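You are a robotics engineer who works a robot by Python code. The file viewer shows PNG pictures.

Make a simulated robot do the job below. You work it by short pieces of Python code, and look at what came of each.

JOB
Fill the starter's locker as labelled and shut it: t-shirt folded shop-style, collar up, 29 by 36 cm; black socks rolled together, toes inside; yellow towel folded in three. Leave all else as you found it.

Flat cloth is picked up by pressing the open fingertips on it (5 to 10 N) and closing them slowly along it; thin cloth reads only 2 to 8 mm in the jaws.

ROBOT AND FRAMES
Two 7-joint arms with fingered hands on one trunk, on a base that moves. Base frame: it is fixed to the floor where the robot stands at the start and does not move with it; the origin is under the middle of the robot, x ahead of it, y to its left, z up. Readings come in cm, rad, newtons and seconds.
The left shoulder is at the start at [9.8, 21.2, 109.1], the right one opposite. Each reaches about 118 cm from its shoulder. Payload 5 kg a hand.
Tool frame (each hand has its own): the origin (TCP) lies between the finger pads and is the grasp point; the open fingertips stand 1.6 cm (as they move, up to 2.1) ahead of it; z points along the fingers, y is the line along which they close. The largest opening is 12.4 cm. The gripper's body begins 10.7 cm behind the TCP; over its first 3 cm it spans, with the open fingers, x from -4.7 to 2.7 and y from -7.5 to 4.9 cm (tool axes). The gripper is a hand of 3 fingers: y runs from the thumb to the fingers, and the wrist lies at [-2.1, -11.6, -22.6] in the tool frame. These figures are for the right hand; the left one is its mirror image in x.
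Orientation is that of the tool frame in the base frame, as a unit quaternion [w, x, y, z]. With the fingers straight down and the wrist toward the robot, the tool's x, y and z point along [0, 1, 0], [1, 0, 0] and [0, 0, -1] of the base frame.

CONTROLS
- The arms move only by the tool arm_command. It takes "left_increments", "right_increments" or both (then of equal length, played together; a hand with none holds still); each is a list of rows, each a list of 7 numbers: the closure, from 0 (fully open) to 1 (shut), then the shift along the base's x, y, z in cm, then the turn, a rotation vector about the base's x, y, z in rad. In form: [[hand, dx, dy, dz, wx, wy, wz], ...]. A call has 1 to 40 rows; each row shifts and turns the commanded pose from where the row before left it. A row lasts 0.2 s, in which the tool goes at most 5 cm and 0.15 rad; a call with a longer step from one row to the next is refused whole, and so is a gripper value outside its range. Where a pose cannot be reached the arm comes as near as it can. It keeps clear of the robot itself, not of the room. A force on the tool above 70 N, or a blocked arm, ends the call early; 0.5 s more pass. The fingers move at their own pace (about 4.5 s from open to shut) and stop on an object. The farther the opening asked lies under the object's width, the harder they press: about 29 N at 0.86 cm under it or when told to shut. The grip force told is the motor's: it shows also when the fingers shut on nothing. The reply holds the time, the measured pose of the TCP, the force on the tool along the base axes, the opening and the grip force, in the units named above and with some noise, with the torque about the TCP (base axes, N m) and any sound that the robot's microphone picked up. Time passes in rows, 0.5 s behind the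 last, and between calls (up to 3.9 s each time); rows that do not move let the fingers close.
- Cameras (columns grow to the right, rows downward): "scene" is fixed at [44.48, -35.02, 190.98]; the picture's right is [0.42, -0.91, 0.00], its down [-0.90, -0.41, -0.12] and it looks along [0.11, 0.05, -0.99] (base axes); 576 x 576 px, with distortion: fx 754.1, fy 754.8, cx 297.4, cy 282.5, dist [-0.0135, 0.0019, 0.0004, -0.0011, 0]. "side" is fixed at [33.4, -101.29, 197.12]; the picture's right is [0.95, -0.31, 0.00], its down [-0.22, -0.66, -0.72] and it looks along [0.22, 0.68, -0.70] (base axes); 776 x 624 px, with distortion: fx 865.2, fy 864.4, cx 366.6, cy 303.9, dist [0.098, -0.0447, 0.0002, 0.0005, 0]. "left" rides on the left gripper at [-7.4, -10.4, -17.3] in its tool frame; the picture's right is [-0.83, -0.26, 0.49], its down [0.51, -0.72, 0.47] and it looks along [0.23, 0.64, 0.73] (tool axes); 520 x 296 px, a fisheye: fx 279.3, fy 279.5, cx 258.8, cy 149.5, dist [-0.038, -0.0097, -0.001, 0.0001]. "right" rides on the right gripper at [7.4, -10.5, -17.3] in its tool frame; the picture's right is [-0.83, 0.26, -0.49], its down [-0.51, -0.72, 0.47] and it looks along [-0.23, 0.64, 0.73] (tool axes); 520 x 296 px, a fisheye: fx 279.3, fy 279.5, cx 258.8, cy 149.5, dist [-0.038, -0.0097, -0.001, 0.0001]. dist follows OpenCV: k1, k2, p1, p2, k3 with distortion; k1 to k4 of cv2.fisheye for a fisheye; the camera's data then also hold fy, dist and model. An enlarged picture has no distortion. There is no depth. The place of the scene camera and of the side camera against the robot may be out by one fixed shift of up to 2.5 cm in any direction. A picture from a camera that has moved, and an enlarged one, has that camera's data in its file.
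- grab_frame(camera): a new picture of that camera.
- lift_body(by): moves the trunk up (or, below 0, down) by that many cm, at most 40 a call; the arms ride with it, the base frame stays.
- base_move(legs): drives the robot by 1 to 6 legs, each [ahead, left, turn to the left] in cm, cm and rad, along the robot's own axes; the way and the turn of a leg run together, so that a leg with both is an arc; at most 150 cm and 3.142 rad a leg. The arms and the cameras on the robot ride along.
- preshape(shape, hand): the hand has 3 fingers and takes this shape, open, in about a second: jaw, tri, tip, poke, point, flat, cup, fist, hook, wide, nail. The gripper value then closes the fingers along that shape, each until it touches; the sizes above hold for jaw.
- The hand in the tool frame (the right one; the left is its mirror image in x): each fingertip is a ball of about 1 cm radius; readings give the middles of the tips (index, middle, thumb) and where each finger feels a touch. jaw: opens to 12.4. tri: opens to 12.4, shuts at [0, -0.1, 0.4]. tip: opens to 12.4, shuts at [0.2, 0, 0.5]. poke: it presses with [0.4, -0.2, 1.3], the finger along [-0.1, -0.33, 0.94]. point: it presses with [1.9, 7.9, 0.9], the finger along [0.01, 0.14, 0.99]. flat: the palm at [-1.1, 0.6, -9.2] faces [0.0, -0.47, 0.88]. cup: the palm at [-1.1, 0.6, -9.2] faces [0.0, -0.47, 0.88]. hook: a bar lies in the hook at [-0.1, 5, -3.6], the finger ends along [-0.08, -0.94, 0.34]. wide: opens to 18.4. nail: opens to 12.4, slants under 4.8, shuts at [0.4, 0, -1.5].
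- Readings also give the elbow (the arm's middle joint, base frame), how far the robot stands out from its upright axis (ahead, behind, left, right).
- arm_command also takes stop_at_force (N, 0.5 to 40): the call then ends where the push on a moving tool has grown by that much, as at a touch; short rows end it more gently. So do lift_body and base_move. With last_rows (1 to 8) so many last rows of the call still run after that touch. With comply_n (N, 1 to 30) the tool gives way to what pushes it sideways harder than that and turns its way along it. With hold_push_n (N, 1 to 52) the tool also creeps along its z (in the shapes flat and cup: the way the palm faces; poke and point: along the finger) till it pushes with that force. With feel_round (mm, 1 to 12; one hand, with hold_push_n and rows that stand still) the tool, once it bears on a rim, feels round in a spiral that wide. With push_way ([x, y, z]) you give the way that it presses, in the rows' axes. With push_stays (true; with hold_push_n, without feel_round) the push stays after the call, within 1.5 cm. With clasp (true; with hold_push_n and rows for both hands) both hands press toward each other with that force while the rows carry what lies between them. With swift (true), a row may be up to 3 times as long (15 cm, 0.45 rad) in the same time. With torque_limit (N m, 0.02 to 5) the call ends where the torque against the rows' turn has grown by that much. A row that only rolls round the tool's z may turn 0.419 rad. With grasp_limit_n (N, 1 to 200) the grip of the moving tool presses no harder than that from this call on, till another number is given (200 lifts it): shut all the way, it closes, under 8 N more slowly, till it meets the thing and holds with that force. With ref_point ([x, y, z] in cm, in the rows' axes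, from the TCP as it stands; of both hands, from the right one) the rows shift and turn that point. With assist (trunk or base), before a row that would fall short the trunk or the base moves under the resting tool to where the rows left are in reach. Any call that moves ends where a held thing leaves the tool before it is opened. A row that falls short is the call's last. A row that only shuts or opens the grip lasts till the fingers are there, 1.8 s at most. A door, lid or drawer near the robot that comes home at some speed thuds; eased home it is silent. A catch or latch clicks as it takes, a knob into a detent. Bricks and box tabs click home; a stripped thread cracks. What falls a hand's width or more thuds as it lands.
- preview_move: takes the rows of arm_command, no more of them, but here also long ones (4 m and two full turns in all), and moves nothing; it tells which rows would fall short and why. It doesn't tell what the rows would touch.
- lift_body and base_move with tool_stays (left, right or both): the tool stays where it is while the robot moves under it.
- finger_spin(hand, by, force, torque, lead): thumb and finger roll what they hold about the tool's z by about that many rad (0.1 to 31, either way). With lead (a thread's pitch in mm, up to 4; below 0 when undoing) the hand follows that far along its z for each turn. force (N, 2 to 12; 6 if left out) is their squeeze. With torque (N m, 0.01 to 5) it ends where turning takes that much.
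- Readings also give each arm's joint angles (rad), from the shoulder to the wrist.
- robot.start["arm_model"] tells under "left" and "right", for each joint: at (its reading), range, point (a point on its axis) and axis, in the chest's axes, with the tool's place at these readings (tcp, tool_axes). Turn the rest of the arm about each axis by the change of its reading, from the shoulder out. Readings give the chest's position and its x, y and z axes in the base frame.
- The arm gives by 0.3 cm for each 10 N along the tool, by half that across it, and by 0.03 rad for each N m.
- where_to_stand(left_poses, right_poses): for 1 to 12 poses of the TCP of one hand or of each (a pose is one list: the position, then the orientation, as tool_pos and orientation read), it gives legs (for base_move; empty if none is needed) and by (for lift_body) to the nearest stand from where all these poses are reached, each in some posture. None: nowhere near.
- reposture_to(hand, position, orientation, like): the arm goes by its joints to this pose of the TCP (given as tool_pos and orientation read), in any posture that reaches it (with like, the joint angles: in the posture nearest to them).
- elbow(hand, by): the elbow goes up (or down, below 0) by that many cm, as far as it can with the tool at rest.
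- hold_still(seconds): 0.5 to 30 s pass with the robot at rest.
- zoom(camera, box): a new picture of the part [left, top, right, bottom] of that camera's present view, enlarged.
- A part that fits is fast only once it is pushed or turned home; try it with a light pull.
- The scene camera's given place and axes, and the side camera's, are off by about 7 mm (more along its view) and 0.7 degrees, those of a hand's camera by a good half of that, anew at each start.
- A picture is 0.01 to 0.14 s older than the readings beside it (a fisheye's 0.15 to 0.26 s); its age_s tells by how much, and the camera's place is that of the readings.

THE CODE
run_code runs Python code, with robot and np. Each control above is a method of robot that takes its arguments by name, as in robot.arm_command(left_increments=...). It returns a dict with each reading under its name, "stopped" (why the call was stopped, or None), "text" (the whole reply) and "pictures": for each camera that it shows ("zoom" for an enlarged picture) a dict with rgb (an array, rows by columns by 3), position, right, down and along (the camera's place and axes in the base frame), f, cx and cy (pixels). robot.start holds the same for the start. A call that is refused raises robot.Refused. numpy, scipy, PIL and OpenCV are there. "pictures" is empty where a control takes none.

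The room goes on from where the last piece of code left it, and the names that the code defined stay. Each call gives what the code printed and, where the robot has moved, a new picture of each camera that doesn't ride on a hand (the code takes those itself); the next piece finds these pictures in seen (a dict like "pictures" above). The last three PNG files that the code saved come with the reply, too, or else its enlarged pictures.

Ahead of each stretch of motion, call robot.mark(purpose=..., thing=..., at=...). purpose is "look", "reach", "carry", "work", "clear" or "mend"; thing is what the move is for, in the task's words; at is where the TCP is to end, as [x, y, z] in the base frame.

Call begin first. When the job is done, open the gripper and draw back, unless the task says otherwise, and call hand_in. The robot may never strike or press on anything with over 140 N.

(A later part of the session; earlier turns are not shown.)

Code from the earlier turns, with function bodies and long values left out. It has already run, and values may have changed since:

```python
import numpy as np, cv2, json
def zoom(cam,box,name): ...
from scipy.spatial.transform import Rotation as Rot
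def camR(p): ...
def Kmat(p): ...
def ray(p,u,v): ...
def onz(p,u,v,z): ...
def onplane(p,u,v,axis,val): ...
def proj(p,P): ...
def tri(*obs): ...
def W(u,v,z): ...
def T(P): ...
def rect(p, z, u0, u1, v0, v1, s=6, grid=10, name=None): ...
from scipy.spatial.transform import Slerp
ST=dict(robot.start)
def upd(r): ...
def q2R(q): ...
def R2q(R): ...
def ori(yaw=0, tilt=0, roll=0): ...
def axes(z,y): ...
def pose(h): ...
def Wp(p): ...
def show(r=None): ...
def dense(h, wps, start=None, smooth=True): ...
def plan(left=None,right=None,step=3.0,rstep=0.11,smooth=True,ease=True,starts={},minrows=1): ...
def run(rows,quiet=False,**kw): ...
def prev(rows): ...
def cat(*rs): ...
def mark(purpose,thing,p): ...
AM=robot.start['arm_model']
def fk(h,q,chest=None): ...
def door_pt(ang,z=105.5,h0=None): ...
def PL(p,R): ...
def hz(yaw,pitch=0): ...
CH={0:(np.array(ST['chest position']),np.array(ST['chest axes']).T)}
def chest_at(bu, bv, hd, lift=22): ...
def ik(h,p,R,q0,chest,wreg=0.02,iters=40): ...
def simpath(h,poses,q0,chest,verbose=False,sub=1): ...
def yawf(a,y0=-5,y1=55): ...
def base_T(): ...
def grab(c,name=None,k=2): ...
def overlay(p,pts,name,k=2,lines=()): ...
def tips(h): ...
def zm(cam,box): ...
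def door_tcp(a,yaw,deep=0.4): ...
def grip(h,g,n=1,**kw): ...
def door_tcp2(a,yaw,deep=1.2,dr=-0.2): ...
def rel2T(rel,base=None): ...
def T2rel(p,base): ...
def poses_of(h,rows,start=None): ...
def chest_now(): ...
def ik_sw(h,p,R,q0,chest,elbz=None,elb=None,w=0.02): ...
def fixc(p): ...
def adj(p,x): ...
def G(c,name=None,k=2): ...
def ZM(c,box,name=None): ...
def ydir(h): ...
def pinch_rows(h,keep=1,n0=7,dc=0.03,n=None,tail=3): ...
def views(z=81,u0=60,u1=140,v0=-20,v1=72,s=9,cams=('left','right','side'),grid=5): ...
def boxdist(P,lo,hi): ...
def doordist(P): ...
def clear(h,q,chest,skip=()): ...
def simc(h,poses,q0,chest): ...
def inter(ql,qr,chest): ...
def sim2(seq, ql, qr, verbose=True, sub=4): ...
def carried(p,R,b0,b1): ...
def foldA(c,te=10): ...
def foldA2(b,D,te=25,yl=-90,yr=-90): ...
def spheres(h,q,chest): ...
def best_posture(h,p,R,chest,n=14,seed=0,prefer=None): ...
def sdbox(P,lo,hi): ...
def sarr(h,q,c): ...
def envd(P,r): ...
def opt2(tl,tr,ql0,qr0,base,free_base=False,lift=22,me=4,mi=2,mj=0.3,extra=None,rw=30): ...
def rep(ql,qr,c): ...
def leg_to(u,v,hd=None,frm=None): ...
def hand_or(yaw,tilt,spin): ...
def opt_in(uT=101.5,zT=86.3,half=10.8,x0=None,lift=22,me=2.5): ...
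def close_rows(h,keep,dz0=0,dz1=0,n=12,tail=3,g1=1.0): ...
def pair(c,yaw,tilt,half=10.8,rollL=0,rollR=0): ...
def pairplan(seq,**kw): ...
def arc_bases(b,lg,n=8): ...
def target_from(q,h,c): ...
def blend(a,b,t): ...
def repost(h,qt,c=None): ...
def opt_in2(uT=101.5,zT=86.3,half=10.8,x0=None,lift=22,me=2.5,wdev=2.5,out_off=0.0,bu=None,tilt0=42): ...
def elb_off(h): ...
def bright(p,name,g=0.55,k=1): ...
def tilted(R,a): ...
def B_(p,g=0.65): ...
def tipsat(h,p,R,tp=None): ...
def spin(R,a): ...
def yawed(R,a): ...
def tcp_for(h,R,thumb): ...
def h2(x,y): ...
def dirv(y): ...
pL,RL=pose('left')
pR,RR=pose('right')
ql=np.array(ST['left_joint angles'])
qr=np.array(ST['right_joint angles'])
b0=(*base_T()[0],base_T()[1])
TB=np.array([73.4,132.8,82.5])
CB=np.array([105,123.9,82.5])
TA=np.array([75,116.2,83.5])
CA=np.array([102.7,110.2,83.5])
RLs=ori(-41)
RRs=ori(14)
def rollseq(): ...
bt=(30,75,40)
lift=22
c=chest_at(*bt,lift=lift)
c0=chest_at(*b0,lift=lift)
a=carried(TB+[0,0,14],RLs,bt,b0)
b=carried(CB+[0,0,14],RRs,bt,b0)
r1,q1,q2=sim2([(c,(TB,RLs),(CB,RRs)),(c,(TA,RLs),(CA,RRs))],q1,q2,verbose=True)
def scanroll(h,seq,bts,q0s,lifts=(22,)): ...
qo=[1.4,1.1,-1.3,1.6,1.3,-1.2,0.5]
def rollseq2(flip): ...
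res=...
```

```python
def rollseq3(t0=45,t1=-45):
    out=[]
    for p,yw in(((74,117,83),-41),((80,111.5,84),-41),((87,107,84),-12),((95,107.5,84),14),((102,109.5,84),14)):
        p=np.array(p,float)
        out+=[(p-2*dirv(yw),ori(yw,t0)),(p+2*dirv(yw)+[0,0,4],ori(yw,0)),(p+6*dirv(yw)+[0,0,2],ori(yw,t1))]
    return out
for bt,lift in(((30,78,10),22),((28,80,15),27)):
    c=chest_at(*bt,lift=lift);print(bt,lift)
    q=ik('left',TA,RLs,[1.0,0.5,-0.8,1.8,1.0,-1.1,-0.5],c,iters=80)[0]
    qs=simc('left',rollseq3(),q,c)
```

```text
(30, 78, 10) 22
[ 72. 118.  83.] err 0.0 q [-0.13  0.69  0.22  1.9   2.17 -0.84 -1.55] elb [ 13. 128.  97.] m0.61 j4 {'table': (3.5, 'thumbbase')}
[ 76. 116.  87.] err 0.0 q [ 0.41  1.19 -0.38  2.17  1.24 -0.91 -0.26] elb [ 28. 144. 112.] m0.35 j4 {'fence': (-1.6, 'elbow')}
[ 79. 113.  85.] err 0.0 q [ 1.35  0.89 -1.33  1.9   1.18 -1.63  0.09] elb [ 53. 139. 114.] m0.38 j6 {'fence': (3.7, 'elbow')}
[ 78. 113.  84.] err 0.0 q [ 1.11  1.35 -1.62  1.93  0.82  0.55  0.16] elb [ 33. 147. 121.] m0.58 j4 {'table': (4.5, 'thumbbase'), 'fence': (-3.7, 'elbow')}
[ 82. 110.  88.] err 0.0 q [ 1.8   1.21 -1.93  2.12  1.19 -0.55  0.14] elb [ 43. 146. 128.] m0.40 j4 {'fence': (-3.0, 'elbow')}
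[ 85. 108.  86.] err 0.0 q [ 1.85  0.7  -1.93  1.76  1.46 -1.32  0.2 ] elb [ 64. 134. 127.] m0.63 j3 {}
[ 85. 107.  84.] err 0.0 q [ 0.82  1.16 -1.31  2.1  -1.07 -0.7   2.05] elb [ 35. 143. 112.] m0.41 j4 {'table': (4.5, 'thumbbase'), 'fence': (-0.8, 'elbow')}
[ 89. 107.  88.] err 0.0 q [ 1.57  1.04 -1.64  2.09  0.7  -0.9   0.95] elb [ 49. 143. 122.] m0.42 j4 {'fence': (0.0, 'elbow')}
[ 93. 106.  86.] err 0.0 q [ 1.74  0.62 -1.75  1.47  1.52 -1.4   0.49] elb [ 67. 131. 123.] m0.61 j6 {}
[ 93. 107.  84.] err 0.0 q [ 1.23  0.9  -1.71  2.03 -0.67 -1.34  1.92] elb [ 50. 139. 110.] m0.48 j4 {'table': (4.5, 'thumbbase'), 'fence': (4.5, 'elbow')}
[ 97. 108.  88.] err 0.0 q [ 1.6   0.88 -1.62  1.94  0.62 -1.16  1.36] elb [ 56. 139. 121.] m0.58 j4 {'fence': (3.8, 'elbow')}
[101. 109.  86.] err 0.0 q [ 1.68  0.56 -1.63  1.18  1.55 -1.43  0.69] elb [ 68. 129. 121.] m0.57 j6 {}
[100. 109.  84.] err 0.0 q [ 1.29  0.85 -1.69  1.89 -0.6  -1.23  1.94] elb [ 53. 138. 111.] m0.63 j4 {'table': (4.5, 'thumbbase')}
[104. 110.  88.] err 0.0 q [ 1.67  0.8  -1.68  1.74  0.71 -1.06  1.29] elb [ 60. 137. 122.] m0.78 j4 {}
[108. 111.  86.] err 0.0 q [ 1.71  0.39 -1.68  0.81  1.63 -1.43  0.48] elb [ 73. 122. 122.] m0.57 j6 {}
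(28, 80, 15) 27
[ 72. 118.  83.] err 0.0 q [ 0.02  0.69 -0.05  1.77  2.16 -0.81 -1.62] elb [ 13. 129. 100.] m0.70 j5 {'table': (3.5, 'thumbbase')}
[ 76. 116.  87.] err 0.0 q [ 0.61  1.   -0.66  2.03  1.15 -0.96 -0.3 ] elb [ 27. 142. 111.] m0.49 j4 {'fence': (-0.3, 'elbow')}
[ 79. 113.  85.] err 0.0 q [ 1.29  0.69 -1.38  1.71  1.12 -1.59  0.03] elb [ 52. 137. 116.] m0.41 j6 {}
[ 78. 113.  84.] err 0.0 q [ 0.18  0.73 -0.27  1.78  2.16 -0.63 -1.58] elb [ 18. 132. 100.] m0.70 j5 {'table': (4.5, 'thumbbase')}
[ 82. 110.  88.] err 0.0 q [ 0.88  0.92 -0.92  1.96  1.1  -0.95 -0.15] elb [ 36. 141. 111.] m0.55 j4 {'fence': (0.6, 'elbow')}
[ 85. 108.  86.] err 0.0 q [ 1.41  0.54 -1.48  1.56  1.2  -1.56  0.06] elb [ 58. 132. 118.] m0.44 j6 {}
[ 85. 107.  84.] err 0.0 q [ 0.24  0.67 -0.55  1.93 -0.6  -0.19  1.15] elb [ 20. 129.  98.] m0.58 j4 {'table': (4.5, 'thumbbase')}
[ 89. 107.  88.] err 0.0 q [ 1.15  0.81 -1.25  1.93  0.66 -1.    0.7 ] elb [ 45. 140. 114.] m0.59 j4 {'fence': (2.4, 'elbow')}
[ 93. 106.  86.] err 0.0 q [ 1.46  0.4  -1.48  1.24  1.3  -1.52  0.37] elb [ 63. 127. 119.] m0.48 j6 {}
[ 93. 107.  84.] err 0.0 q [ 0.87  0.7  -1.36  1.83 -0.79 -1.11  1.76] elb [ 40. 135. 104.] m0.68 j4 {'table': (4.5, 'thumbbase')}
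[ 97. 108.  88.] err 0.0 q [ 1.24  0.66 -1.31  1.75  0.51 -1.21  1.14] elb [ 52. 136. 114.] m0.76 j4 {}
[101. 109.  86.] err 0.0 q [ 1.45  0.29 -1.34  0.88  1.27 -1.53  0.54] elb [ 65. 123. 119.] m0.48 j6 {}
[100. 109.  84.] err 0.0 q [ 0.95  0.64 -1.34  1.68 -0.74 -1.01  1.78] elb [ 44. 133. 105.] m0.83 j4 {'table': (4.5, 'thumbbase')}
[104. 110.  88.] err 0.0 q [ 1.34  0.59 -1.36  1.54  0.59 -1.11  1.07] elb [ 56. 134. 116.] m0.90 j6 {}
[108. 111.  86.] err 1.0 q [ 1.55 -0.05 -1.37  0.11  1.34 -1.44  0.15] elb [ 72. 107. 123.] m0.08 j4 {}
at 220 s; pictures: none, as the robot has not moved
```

```python
bt=(30,75,35);c=chest_at(*bt);c0=chest_at(*b0)
RLs=ori(-36);RRs=ori(20)
HL=np.array([70,124,95.]);HR=np.array([95,110,95.])
a=carried(HL,RLs,bt,b0);b=carried(HR,RRs,bt,b0);print(a[0],b[0])
wl=[(pL+[-2,-0.5,0.5],RL,0.88),(pL+[-20,-1,2],RL,0.8),(a[0],a[1],0.66)]
wr=[(pR+[-0.5,-0.5,3],RR,0.88),(np.array([55,-50,90.]),blend(RR,b[1],0.25),0.8),(b[0],b[1],0.66)]
rows=plan(left=wl,right=wr,step=3.5,rstep=0.12)
seq=[(c0,x,y) for x,y in zip(poses_of('left',rows),poses_of('right',rows))]
r0,q1,q2=sim2(seq,ql,qr,verbose=False);print(len(seq),r0);rep(q1,q2,c0)
prev(rows)
lg=leg_to(*bt);print(lg)
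for bb in arc_bases(b0,lg,10):
    cc=chest_at(*bb);print(np.round(bb),clear('left',q1,cc),clear('right',q2,cc))
r1,q3,q4=sim2([(c,(TB,RLs),(CB,ori(14))),(c,(TA,RLs),(CA,ori(14)))],q1,q2,verbose=True)
```

```text
[ 30.63 -22.93  95.  ] [ 43.27 -48.64  95.  ]
21 {'err': np.float64(0.0), 'inter': 3.2, 'env': -0.3, 'margin': np.float64(0.34)}
   left [ 30.63 -22.93  95.  ] q [ 1.13  0.97 -0.89  1.99  1.45 -1.13 -0.44] elb [ -3.  19. 112.] wr [ 28.8 -11.3 117.5] m0.53 j4 {}
   right [ 43.27 -48.64  95.  ] q [ 1.41  0.63 -1.23  1.89  0.55 -1.6   1.37] elb [ 11. -87. 112.] wr [ 31.5 -47.8 117.5] m0.41 j6 {'door': (-0.3, 'fore')}
   inter (10.6, 'hand', 'cam')
preview 21 rows: every row is in reach
left fingertips at the last pose, as now bent (base frame): [[34.3, -19.2, 94.5], [36.4, -18.0, 94.5], [33.3, -15.7, 94.6]]
right fingertips at the last pose, as now bent (base frame): [[52.8, -39.8, 94.3], [52.8, -42.2, 94.4], [49.2, -40.3, 94.5]]
[93.84681398510563, 93.21471374969248, 0.6033981633974483]
[-21. -31.   4.] {} {'door': (-3.2, 'elbow')}
[-13. -21.   7.] {} {'lwall': (-2.5, 'hand'), 'shelf': (-2.3, 'hand'), 'door': (4.2, 'elbow')}
[ -5. -10.  11.] {} {'lwall': (2.6, 'fore')}
[ 2.  1. 14.] {} {'lwall': (-0.5, 'fore'), 'shelf': (2.2, 'fore')}
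[ 9. 13. 18.] {} {'lwall': (-5.6, 'elbow'), 'shelf': (-2.8, 'elbow')}
[14. 25. 21.] {} {}
[19. 37. 25.] {} {}
[24. 49. 28.] {} {}
[27. 62. 32.] {} {}
[30. 75. 35.] {'fence': (3.1, 'elbow')} {}
   l [ 73. 133.  82.] err 0.0 q [ 1.1  0.9 -0.9  1.6  1.5 -1.  -0.8] elb [ 21. 137. 108.] m0.88j4 {'fence': (1.6, 'fore')}
   r [105. 124.  82.] err 0.0 q [ 1.4  0.3 -1.3  1.2  0.5 -1.3  1.3] elb [ 86.  76. 109.] m0.70j2 {}
   inter (13.5, 'hand', 'cam')
   l [ 75. 116.  84.] err 0.0 q [ 1.1  0.8 -1.   1.9  1.2 -1.  -0.4] elb [ 24. 136. 105.] m0.61j4 {}
   r [103. 110.  84.] err 0.0 q [ 1.3  0.6 -1.3  1.6  0.5 -1.4  1.4] elb [ 89.  61. 109.] m0.60j6 {}
   inter (9.7, 'hand', 'cam')
at 220 s; pictures: scene, side
```

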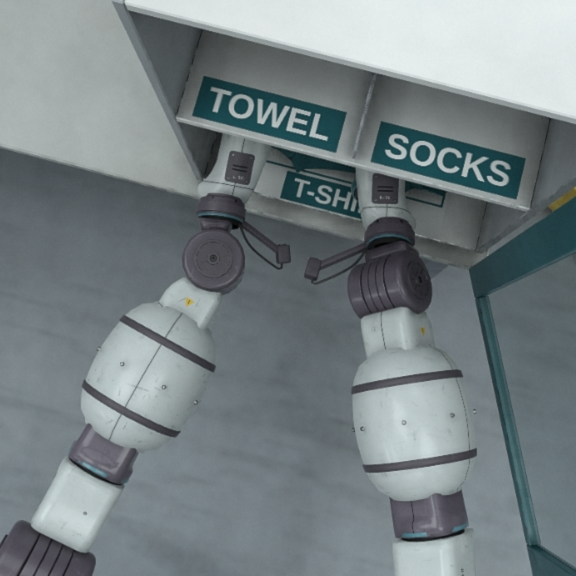

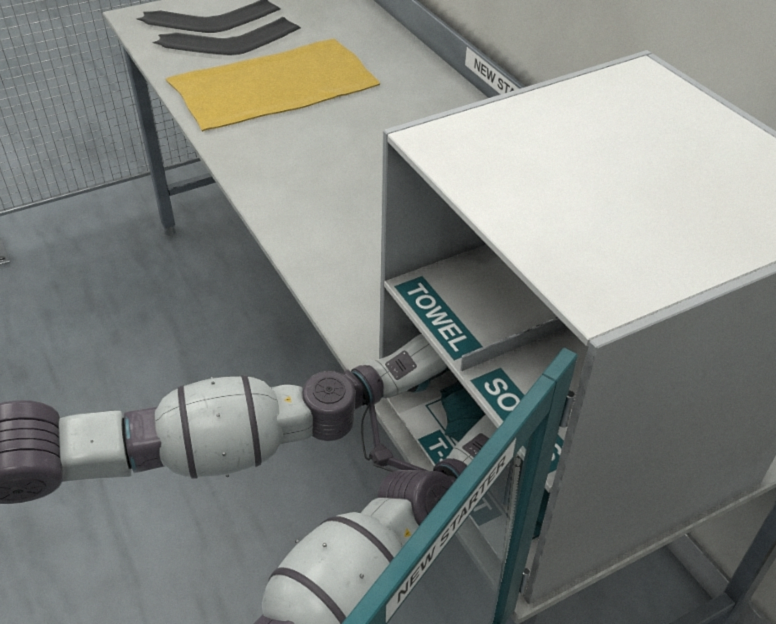

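```python
wl=[(pL+[-2,-0.5,0.5],RL,0.88),(pL+[-20,-1,2],RL,0.8),(a[0]+[0,-2,0],a[1],0.66)]
Rtr=ori(-3,28)
wr=[(pR+[-0.5,-0.5,3],RR,0.88),(np.array([57,-46,89.]),blend(RR,Rtr,0.5),0.8),(np.array([49,-46,93.]),Rtr,0.66)]
rows=plan(left=wl,right=wr,step=3.5,rstep=0.12)
seq=[(c0,x,y) for x,y in zip(poses_of('left',rows),poses_of('right',rows))]
r0,q1,q2=sim2(seq,ql,qr,verbose=False);print(len(seq),r0);rep(q1,q2,c0)
bm=(-22,18,12)
lg1=leg_to(*bm);lg2=leg_to(*bt,frm=bm);print(lg1,lg2)
for bb in arc_bases(b0,lg1,6)+arc_bases(bm,lg2,8):
    cc=chest_at(*bb);print(np.round(bb),clear('left',q1,cc),clear('right',q2,cc))
rep(q1,q2,c)
r1,q3,q4=sim2([(c,(TB,RLs),(CB,ori(14))),(c,(TA,RLs),(CA,ori(14)))],q1,q2,verbose=True)
```

```text
21 {'err': np.float64(0.0), 'inter': 3.2, 'env': 3.2, 'margin': np.float64(0.42)}
   left [ 30.63 -24.93  95.  ] q [ 1.12  0.93 -0.88  1.99  1.41 -1.15 -0.4 ] elb [ -2.  18. 111.] wr [ 28.8 -13.3 117.5] m0.52 j4 {}
   right [ 49. -46.  93.] q [ 0.79  0.32 -0.63  1.89 -0.24 -1.2   0.8 ] elb [ -2. -75.  91.] wr [ 28.1 -47.  107.5] m0.63 j4 {}
   inter (5.4, 'hand', 'cam')
[14.430962068092391, 57.45249096711499, 0.20197243543875248] [70.89084361981635, 31.750223414452226, 0.4014257279586958]
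[-28. -31.   2.] {} {}
[-26. -21.   4.] {} {}
[-25. -11.   6.] {} {}
[-23.  -2.   8.] {} {}
[-23.   8.  10.] {} {}
[-22.  18.  12.] {} {}
[-14.  24.  15.] {} {}
[-7. 30. 18.] {} {}
[ 0. 37. 21.] {} {}
[ 7. 44. 23.] {} {}
[13. 51. 26.] {} {}
[19. 59. 29.] {} {'table': (3.4, 'elbow')}
[25. 67. 32.] {} {'table': (2.9, 'elbow')}
[30. 75. 35.] {'fence': (3.5, 'elbow')} {'table': (2.9, 'elbow')}
   left [ 71.13 122.35  95.  ] q [ 1.12  0.93 -0.88  1.99  1.41 -1.15 -0.4 ] elb [ 20. 139. 111.] wr [ 63.  130.9 117.5] m0.52 j4 {'fence': (3.5, 'elbow')}
   right [ 98.22 115.43  93.  ] q [ 0.79  0.32 -0.63  1.89 -0.24 -1.2   0.8 ] elb [72. 63. 91.] wr [ 81.6 102.7 107.5] m0.63 j4 {'table': (2.9, 'elbow')}
   inter (5.4, 'hand', 'cam')
   l [ 73. 133.  82.] err 0.0 q [ 1.1  0.9 -0.9  1.6  1.5 -1.1 -0.8] elb [ 21. 137. 108.] m0.88j4 {'fence': (1.7, 'wrist')}
   r [105. 124.  82.] err 0.0 q [ 1.1  0.  -0.5  1.2 -0.1 -1.4  0.9] elb [74. 80. 97.] m0.43j2 {}
   inter (13.5, 'hand', 'cam')
   l [ 75. 116.  84.] err 0.0 q [ 1.   0.8 -1.   1.9  1.2 -1.  -0.4] elb [ 24. 135. 105.] m0.61j4 {}
   r [103. 110.  84.] err 0.0 q [ 0.9  0.2 -0.5  1.6 -0.  -1.5  0.8] elb [73. 68. 92.] m0.48j6 {'table': (4.1, 'elbow')}
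   inter (9.7, 'hand', 'cam')
at 220 s; pictures: none, as the robot has not moved
```

```python
bt=(31,71.5,33);c=chest_at(*bt)
HL=np.array([72,124,95.]);a=carried(HL,RLs,bt,b0)
wl=[(pL+[-2,-0.5,0.5],RL,0.88),(pL+[-20,-1,2],RL,0.8),(a[0],a[1],0.66)]
wr=[(pR+[-0.5,-0.5,3],RR,0.88),(np.array([57,-46,90.]),blend(RR,Rtr,0.5),0.8),(np.array([50,-46,96.]),Rtr,0.66)]
rows=plan(left=wl,right=wr,step=3.5,rstep=0.12)
seq=[(c0,x,y) for x,y in zip(poses_of('left',rows),poses_of('right',rows))]
r0,q1,q2=sim2(seq,ql,qr,verbose=False);print(len(seq),r0)
r1,q3,q4=sim2([(c,(TB,RLs),(CB,ori(14))),(c,(TA,RLs),(CA,ori(14)))],q1,q2,verbose=False);print(r1)
if r0['env']>2 and r0['inter']>2:
    mark('clear','t-shirt',a[0])
    r=run(rows)
    ql=np.array(ST['left_joint angles']);qr=np.array(ST['right_joint angles'])
    lg1=leg_to(*bm);lg2=leg_to(*bt,frm=bm)
    for bb in arc_bases(b0,lg1,6)+arc_bases(bm,lg2,8):
        cc=chest_at(*bb);print(np.round(bb),clear('left',ql,cc),clear('right',qr,cc))
    pr=G('right');bright(pr,'b.png',0.6,2);rect(pr,82.5,60,108,-66,-20,s=14,grid=2,name='c.png')
    z1=ZM('side',[380,320,560,500],'a.png')
```

```text
20 {'err': np.float64(0.0), 'inter': 3.3, 'env': 3.2, 'margin': np.float64(0.42)}
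{'err': np.float64(0.0), 'inter': 9.7, 'env': 1.7, 'margin': np.float64(0.36)}
t 224.8 stopped: None | base [-22.61, -45.19, 0.182] trunk [-49.8, 6.5]
 left: p [ 32.72 -18.4   94.97] y [ 0.37 -0.93 -0.  ] z [-0. -0. -1.] F [-0.  -0.2 -0.3] w 4.08 gf 0.0 elb [ -4.  21. 116.] q [ 1.25  1.06 -1.03  1.92  1.56 -1.04 -0.51]
 right: p [ 50.02 -46.01  95.82] y [ 0.88 -0.03  0.47] z [ 0.47 -0.02 -0.88] F [0.5 0.3 1. ] w 4.33 gf 0.0 elb [ -0. -75.  92.] q [ 0.85  0.33 -0.64  1.89 -0.19 -1.23  0.77]
[-28. -31.   2.] {} {}
[-26. -21.   4.] {} {}
[-25. -11.   6.] {} {}
[-23.  -2.   8.] {} {}
[-23.   8.  10.] {} {}
[-22.  18.  12.] {} {}
[-14.  24.  15.] {} {}
[-7. 29. 17.] {} {}
[ 0. 36. 20.] {} {}
[ 7. 42. 22.] {} {}
[13. 49. 25.] {} {}
[20. 56. 28.] {} {'table': (4.2, 'elbow')}
[25. 64. 30.] {} {'table': (4.2, 'elbow')}
[31. 72. 33.] {'fence': (4.9, 'elbow')} {'table': (4.2, 'elbow')}
at 225 s; pictures: scene, side, b.png, c.png, a.png
```

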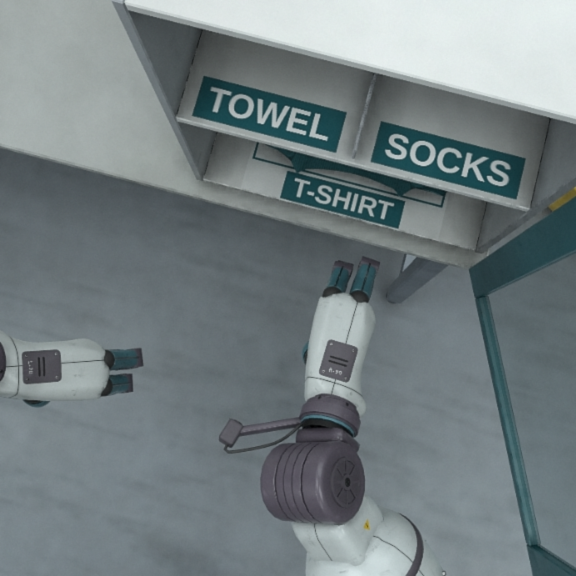

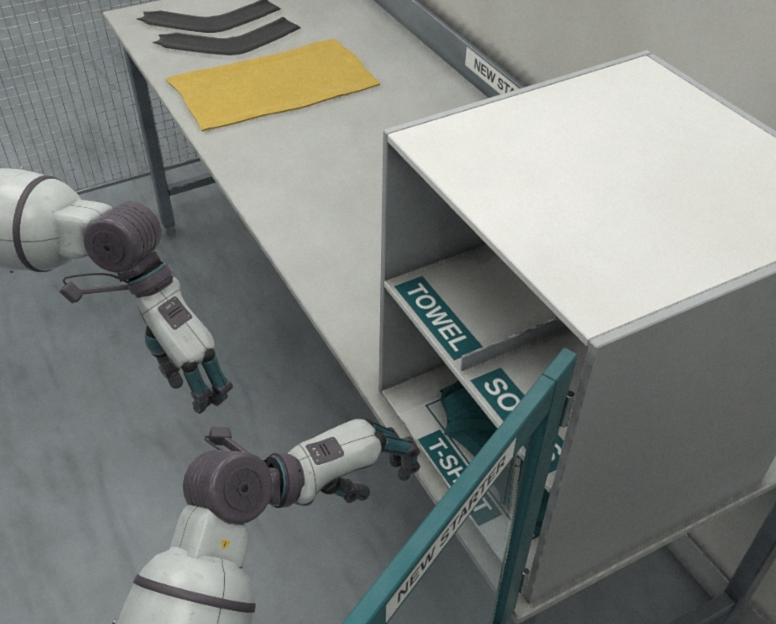

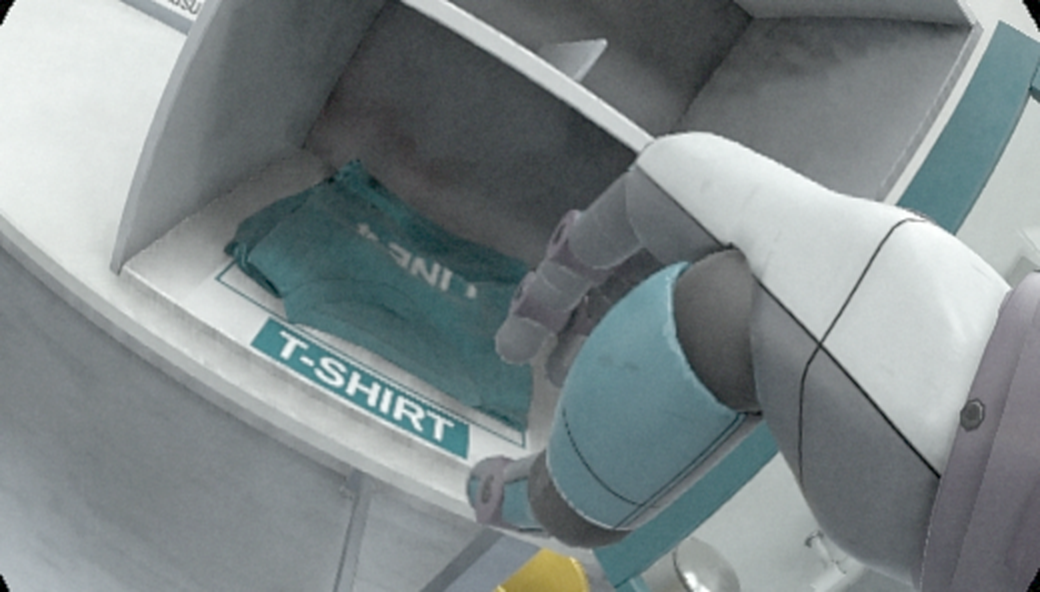

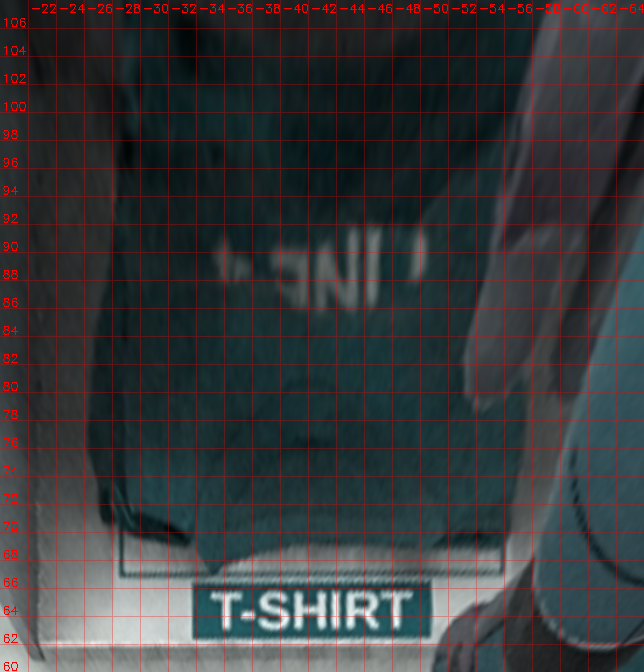

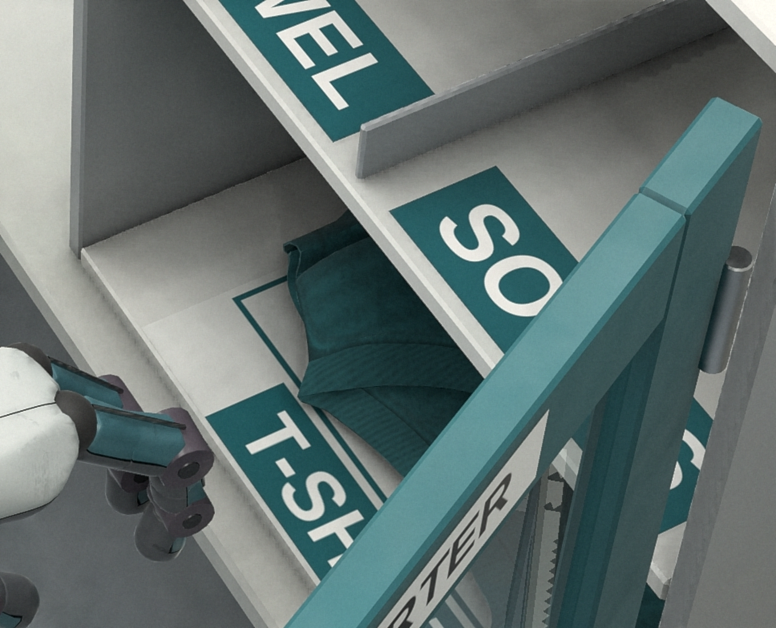

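```python
mark('reach','black socks',HL)
r=upd(robot.base_move(legs=[lg1,lg2]));show(r);print(base_T())
pl=G('left','a.png');pr=G('right','b.png')
zs=ZM('side',[120,0,320,110],'c.png')
```

```text
t 234.2 stopped: None | base [18.54, 76.22, 0.753] trunk [-49.8, 6.5]
 left: p [ 72.23 124.54  95.02] y [ 0.81 -0.58  0.  ] z [-0. -0. -1.] F [-0.1 -0.3  0.2] w 4.09 gf 0.1 elb [ 20. 138. 117.] q [ 1.25  1.06 -1.03  1.92  1.57 -1.04 -0.51]
 right: p [101.77 110.75  95.86] y [0.76 0.45 0.47] z [ 0.41  0.23 -0.88] F [0.4 0.4 0.7] w 4.35 gf 0.2 elb [75. 59. 92.] q [ 0.85  0.33 -0.63  1.89 -0.2  -1.24  0.78]
(array([31.49, 71.84]), np.float64(33.143721973350985))
at 234 s; pictures: scene, side, a.png, b.png, c.png
```

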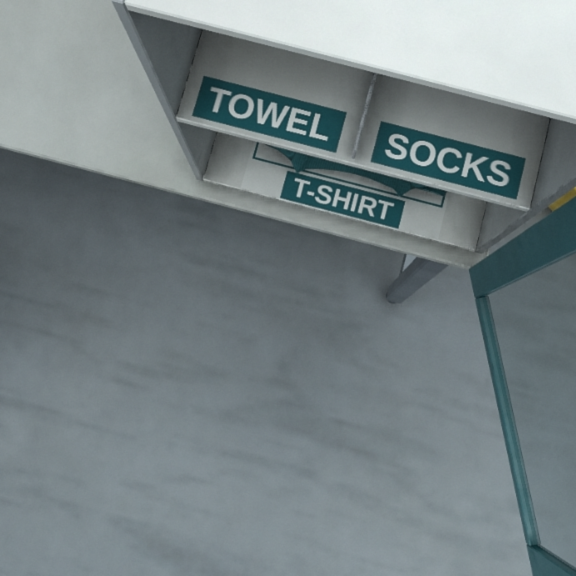

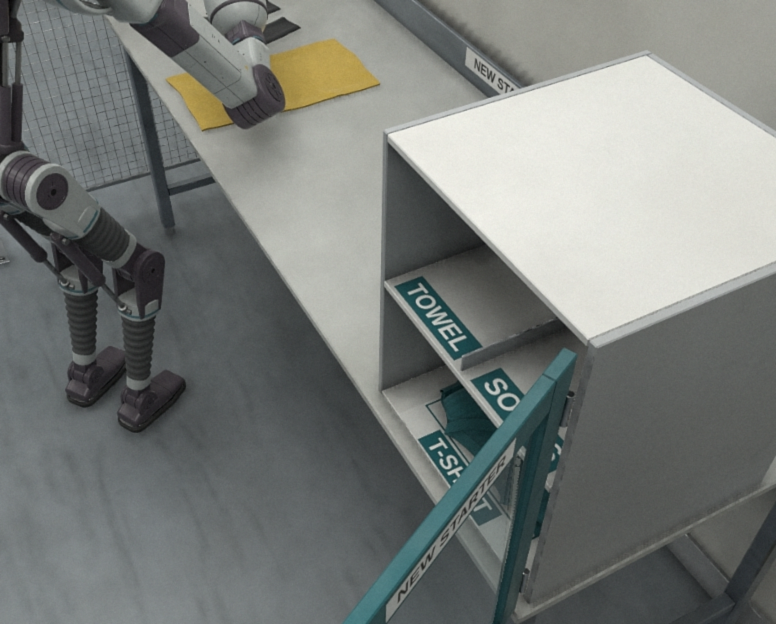

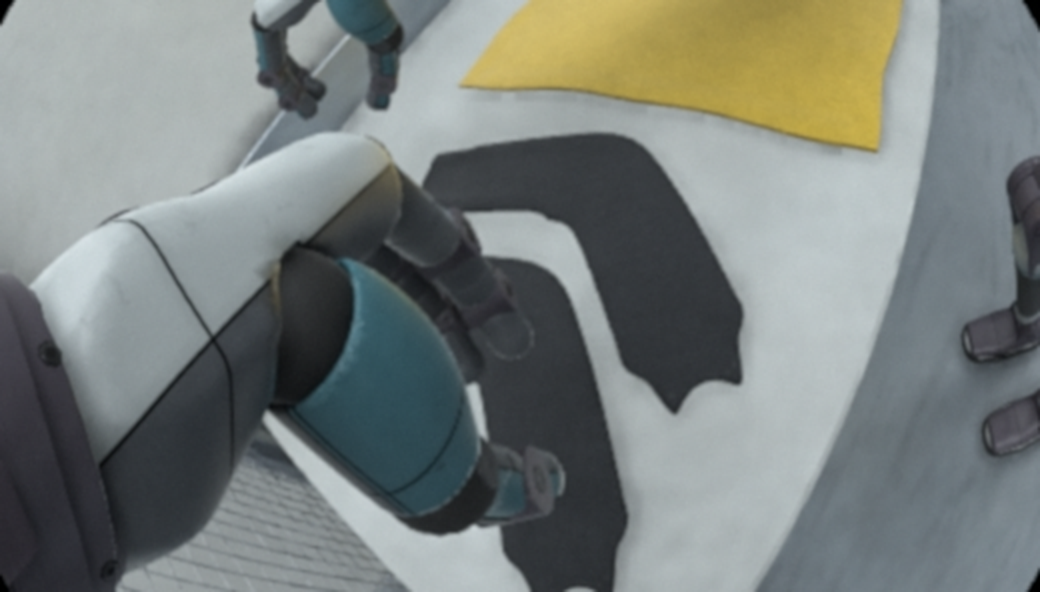

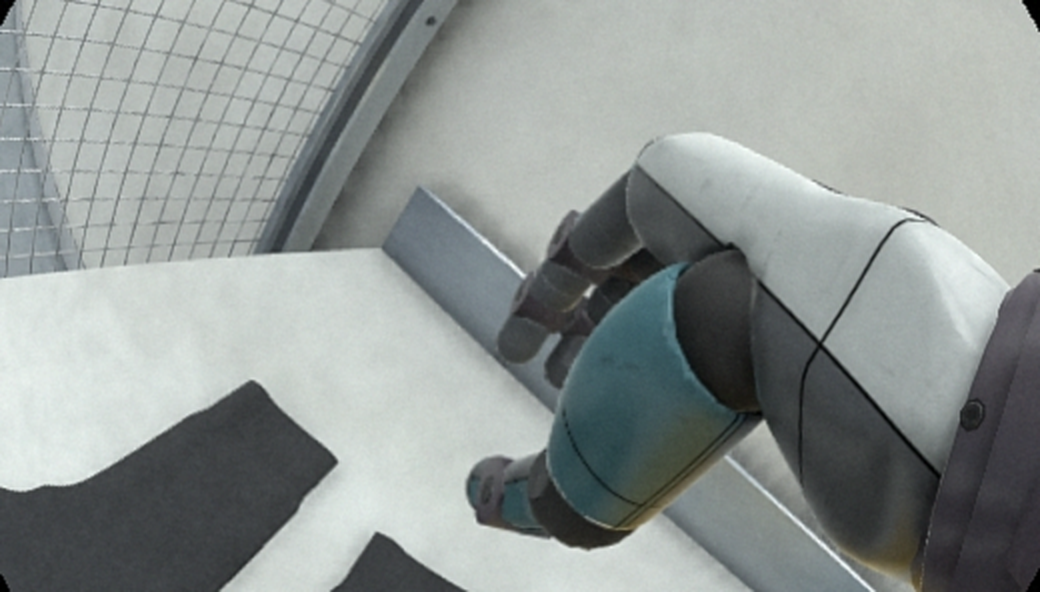

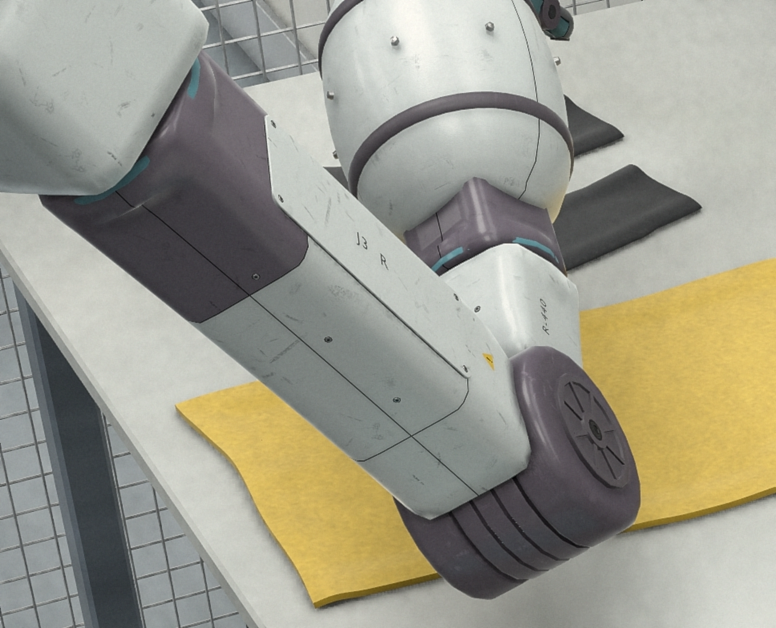

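```python
a_=rect(pl,80.5,58,120,92,146,s=14,grid=5,name='a.png')
b_=rect(pr,80.5,58,120,92,146,s=14,grid=5,name='b.png')
for nm,x in(('A toe1',(677,413)),('A toe2',(740,384))): print(nm,T(onz(pl,*h2(*x),80.3)))
for nm,x in(('B cuff L',(252,380)),('B cuff R',(338,462)),('A cuff L',(378,533))): print(nm,T(onz(pr,*h2(*x),80.4)))
print('table corner',T(onz(pr,*h2(383,247),79.9)))
```

```text
A toe1 [ 71.19 119.91  80.3 ]
A toe2 [ 68.35 116.67  80.3 ]
B cuff L [105.81 126.49  80.4 ]
B cuff R [107.3  118.51  80.4 ]
A cuff L [105.73 113.2   80.4 ]
table corner [135.22 140.41  79.9 ]
at 234 s; pictures: a.png, b.png
```

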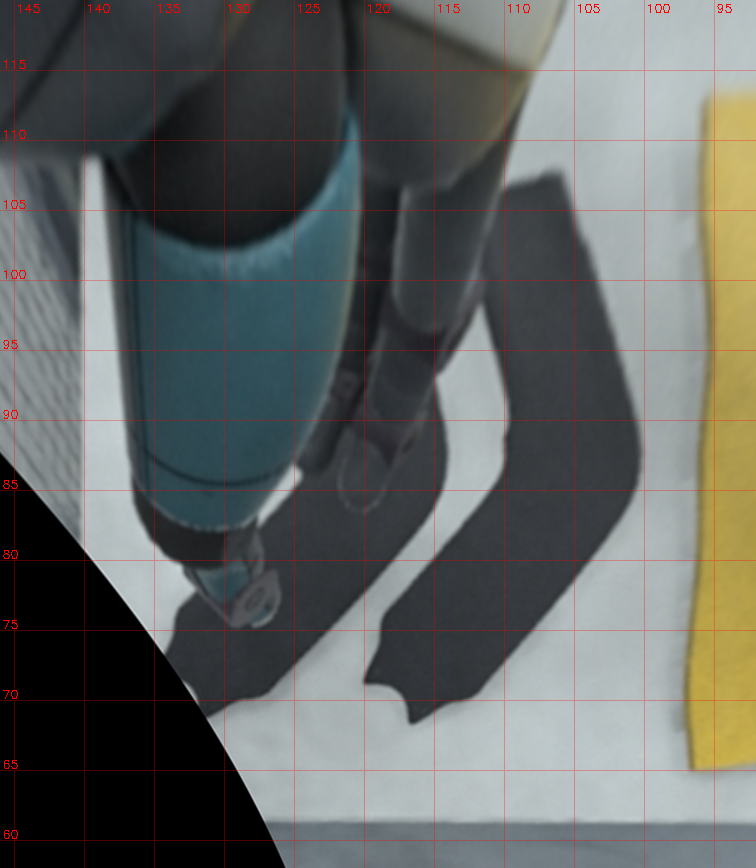

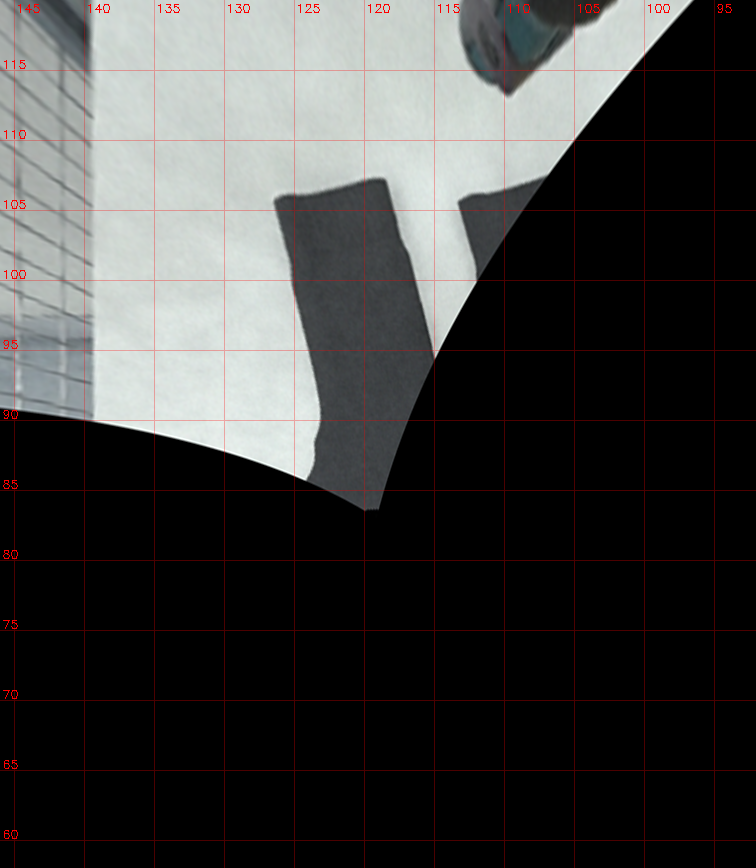

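```python
RLs=ori(-39);RRs=ori(14)
TB=np.array([72.4,131.15,83.2]);CB=np.array([104.15,122.1,83.2])
ql=np.array(ST['left_joint angles']);qr=np.array(ST['right_joint angles']);c=chest_now()
rows=plan(left=[(TB+[0,-0.5,3.5],RLs,0.66),(TB,RLs,0.66)],right=[(CB+[0,-0.5,3.5],RRs,0.66),(CB,RRs,0.66)],step=2.5,rstep=0.1)
seq=[(c,x,y) for x,y in zip(poses_of('left',rows),poses_of('right',rows))]
r0,q1,q2=sim2(seq,ql,qr,verbose=False);print(len(seq),r0);rep(q1,q2,c)
if r0['env']>1.5 and r0['err']<0.5:
    mark('reach','black sock (far one)',TB)
    r=run(rows)
    pl=G('left','a.png');pr=G('right','b.png')
    print(tips('left'),tips('right'))
```

```text
9 {'err': np.float64(0.0), 'inter': 10.1, 'env': 2.7, 'margin': np.float64(0.38)}
   left [ 72.4  131.15  83.2 ] q [ 1.15  1.   -1.06  1.65  1.65 -0.98 -0.87] elb [ 21. 136. 113.] wr [ 64.7 140.1 105.7] m0.86 j4 {'fence': (2.7, 'fore')}
   right [104.15 122.1   83.2 ] q [ 1.08 -0.02 -0.59  1.19 -0.12 -1.41  0.88] elb [74. 78. 98.] wr [ 93.4 117.2 105.8] m0.38 j2 {}
   inter (13.7, 'hand', 'cam')
t 237.0 stopped: None | base [18.55, 76.26, 0.753] trunk [-49.8, 6.5]
 left: p [ 72.45 131.19  83.15] y [ 0.78 -0.63 -0.  ] z [-0.  0. -1.] F [-0.1 -0.3  0. ] w 4.09 gf 0.0 elb [ 21. 136. 112.] q [ 1.14  0.99 -1.04  1.65  1.64 -0.98 -0.86]
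 right: p [104.16 122.23  83.16] y [0.97 0.24 0.  ] z [ 0.  0. -1.] F [ 0.1  0.2 -0.2] w 4.35 gf 0.0 elb [77. 77. 99.] q [ 1.12  0.04 -0.69  1.19 -0.03 -1.42  0.95]
[[ 74.24 128.56  82.65]
 [ 75.86 130.49  82.67]
 [ 70.05 133.12  82.76]] [[106.86 123.79  82.73]
 [107.59 121.44  82.62]
 [101.05 121.44  82.85]]
at 237 s; pictures: scene, side, a.png, b.png
```

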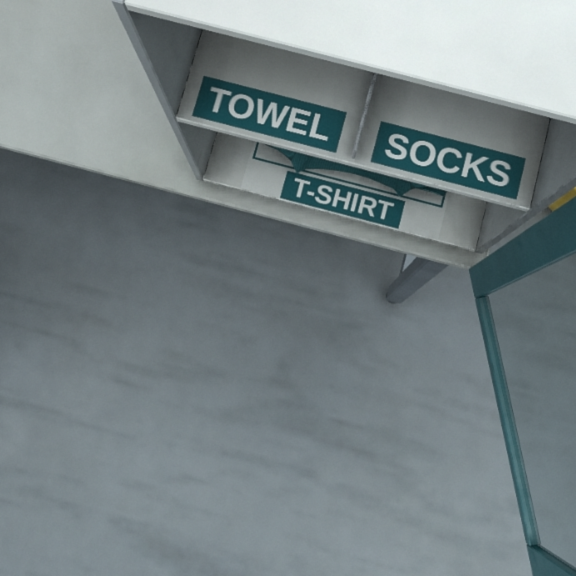

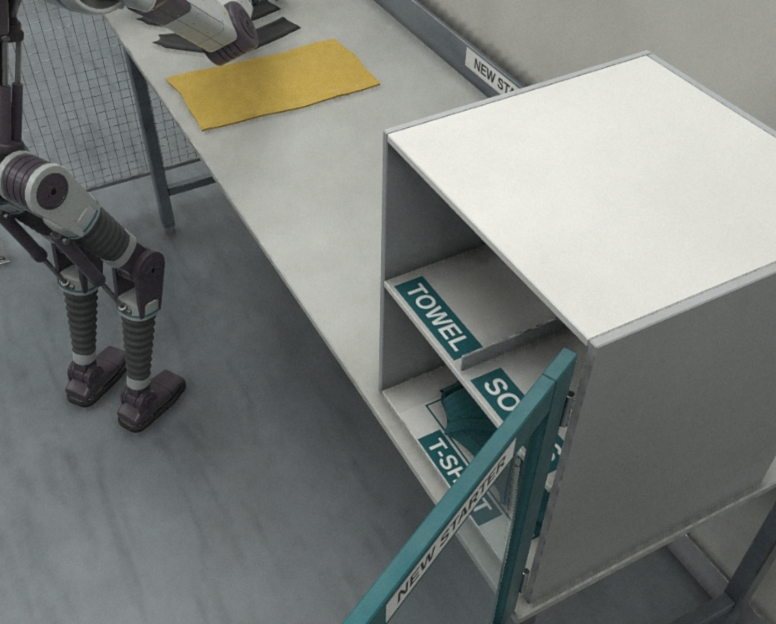

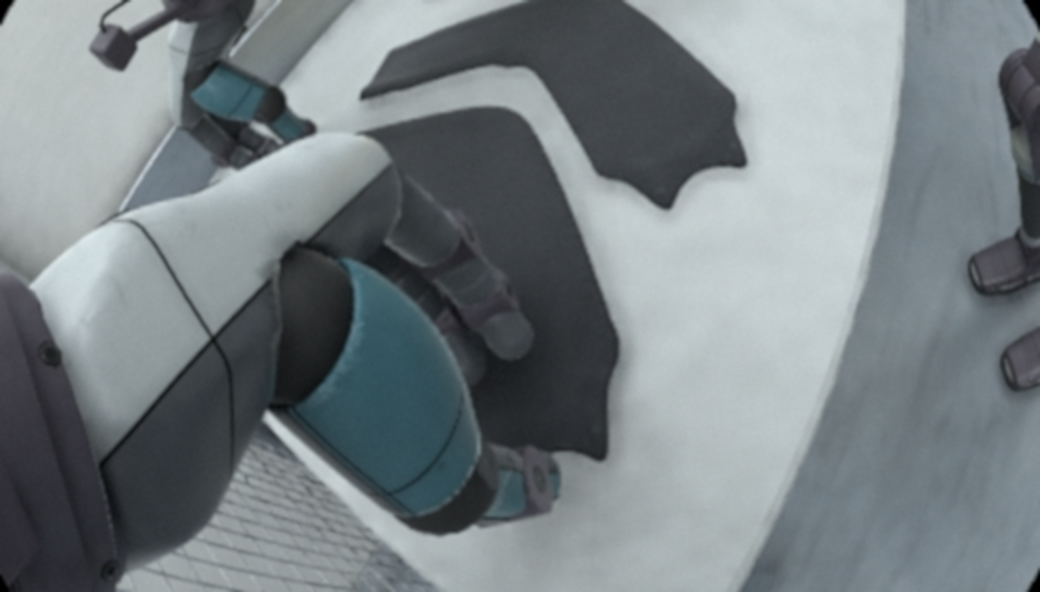

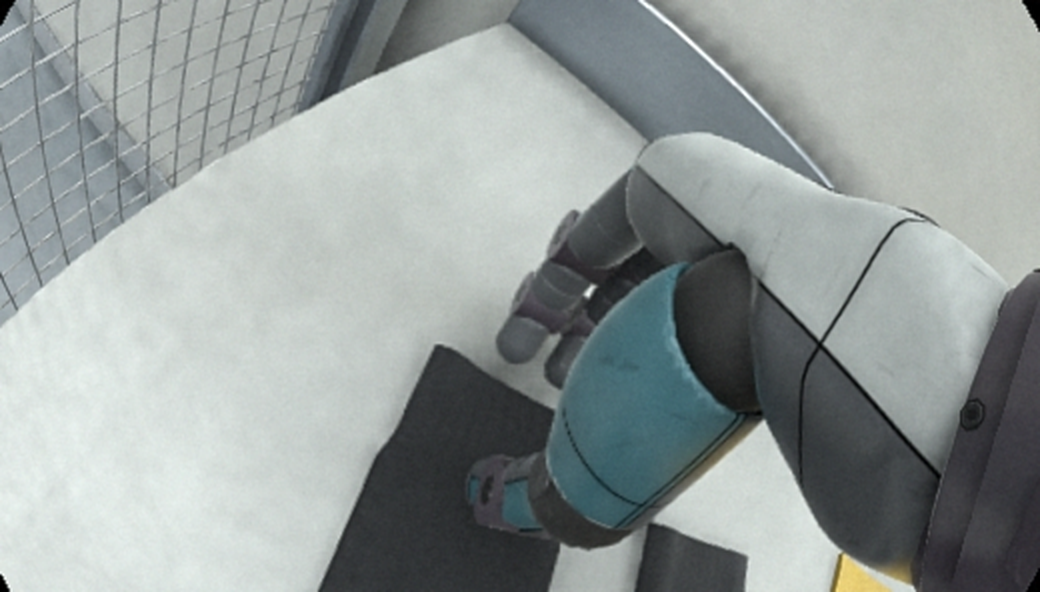

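```python
print('toe spike',T(onz(pl,*h2(603,458),80.3)),'A spikes',T(onz(pl,*h2(668,208),80.3)),T(onz(pl,*h2(745,165),80.3)),'cuffs',[T(onz(pr,*h2(*x),80.4)) for x in[(440,345),(650,523),(747,557)]])
mark('reach','black sock (far one)',TB+[1.5,-1.3,-1.5])
r=run({'left_increments':pinch_rows('left',keep=1,n0=7,n=12),'right_increments':pinch_rows('right',keep=-1,n0=7,n=12)},hold_push_n=7)
pl=G('left','a.png');pr=G('right','b.png')
print(tips('left'),tips('right'))
```

```text
toe spike [ 68.81 131.53  80.3 ] A spikes [ 71.37 119.81  80.3 ] [ 68.45 116.53  80.3 ] cuffs [array([105.77, 126.43,  80.4 ]), array([105.7 , 113.26,  80.4 ]), array([107.88, 105.84,  80.4 ])]
t 241.9 stopped: None | base [18.55, 76.26, 0.753] trunk [-49.8, 6.5]
 left: p [ 74.   129.83  81.56] y [ 0.78 -0.63  0.  ] z [ 0.  0. -1.] F [-1.5 -1.4  8.6] w 0.36 gf 29.2 elb [ 23. 136. 111.] q [ 1.13  0.95 -1.04  1.63  1.61 -0.97 -0.85]
 right: p [102.09 121.84  81.54] y [0.97 0.24 0.01] z [ 0.01  0.01 -1.  ] F [0.  2.4 7.1] w 0.43 gf 28.7 elb [75. 76. 97.] q [ 1.08  0.04 -0.7   1.23 -0.05 -1.42  0.97]
  > right_touch: [[1.01, 1.23, 1.62], -, -]
[[ 74.36 128.73  81.13]
 [ 75.37 130.72  81.36]
 [ 73.92 130.02  81.51]] [[103.11 122.68  81.12]
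 [103.18 120.53  81.25]
 [101.54 121.7   81.51]]
at 242 s; pictures: scene, side, a.png, b.png
```

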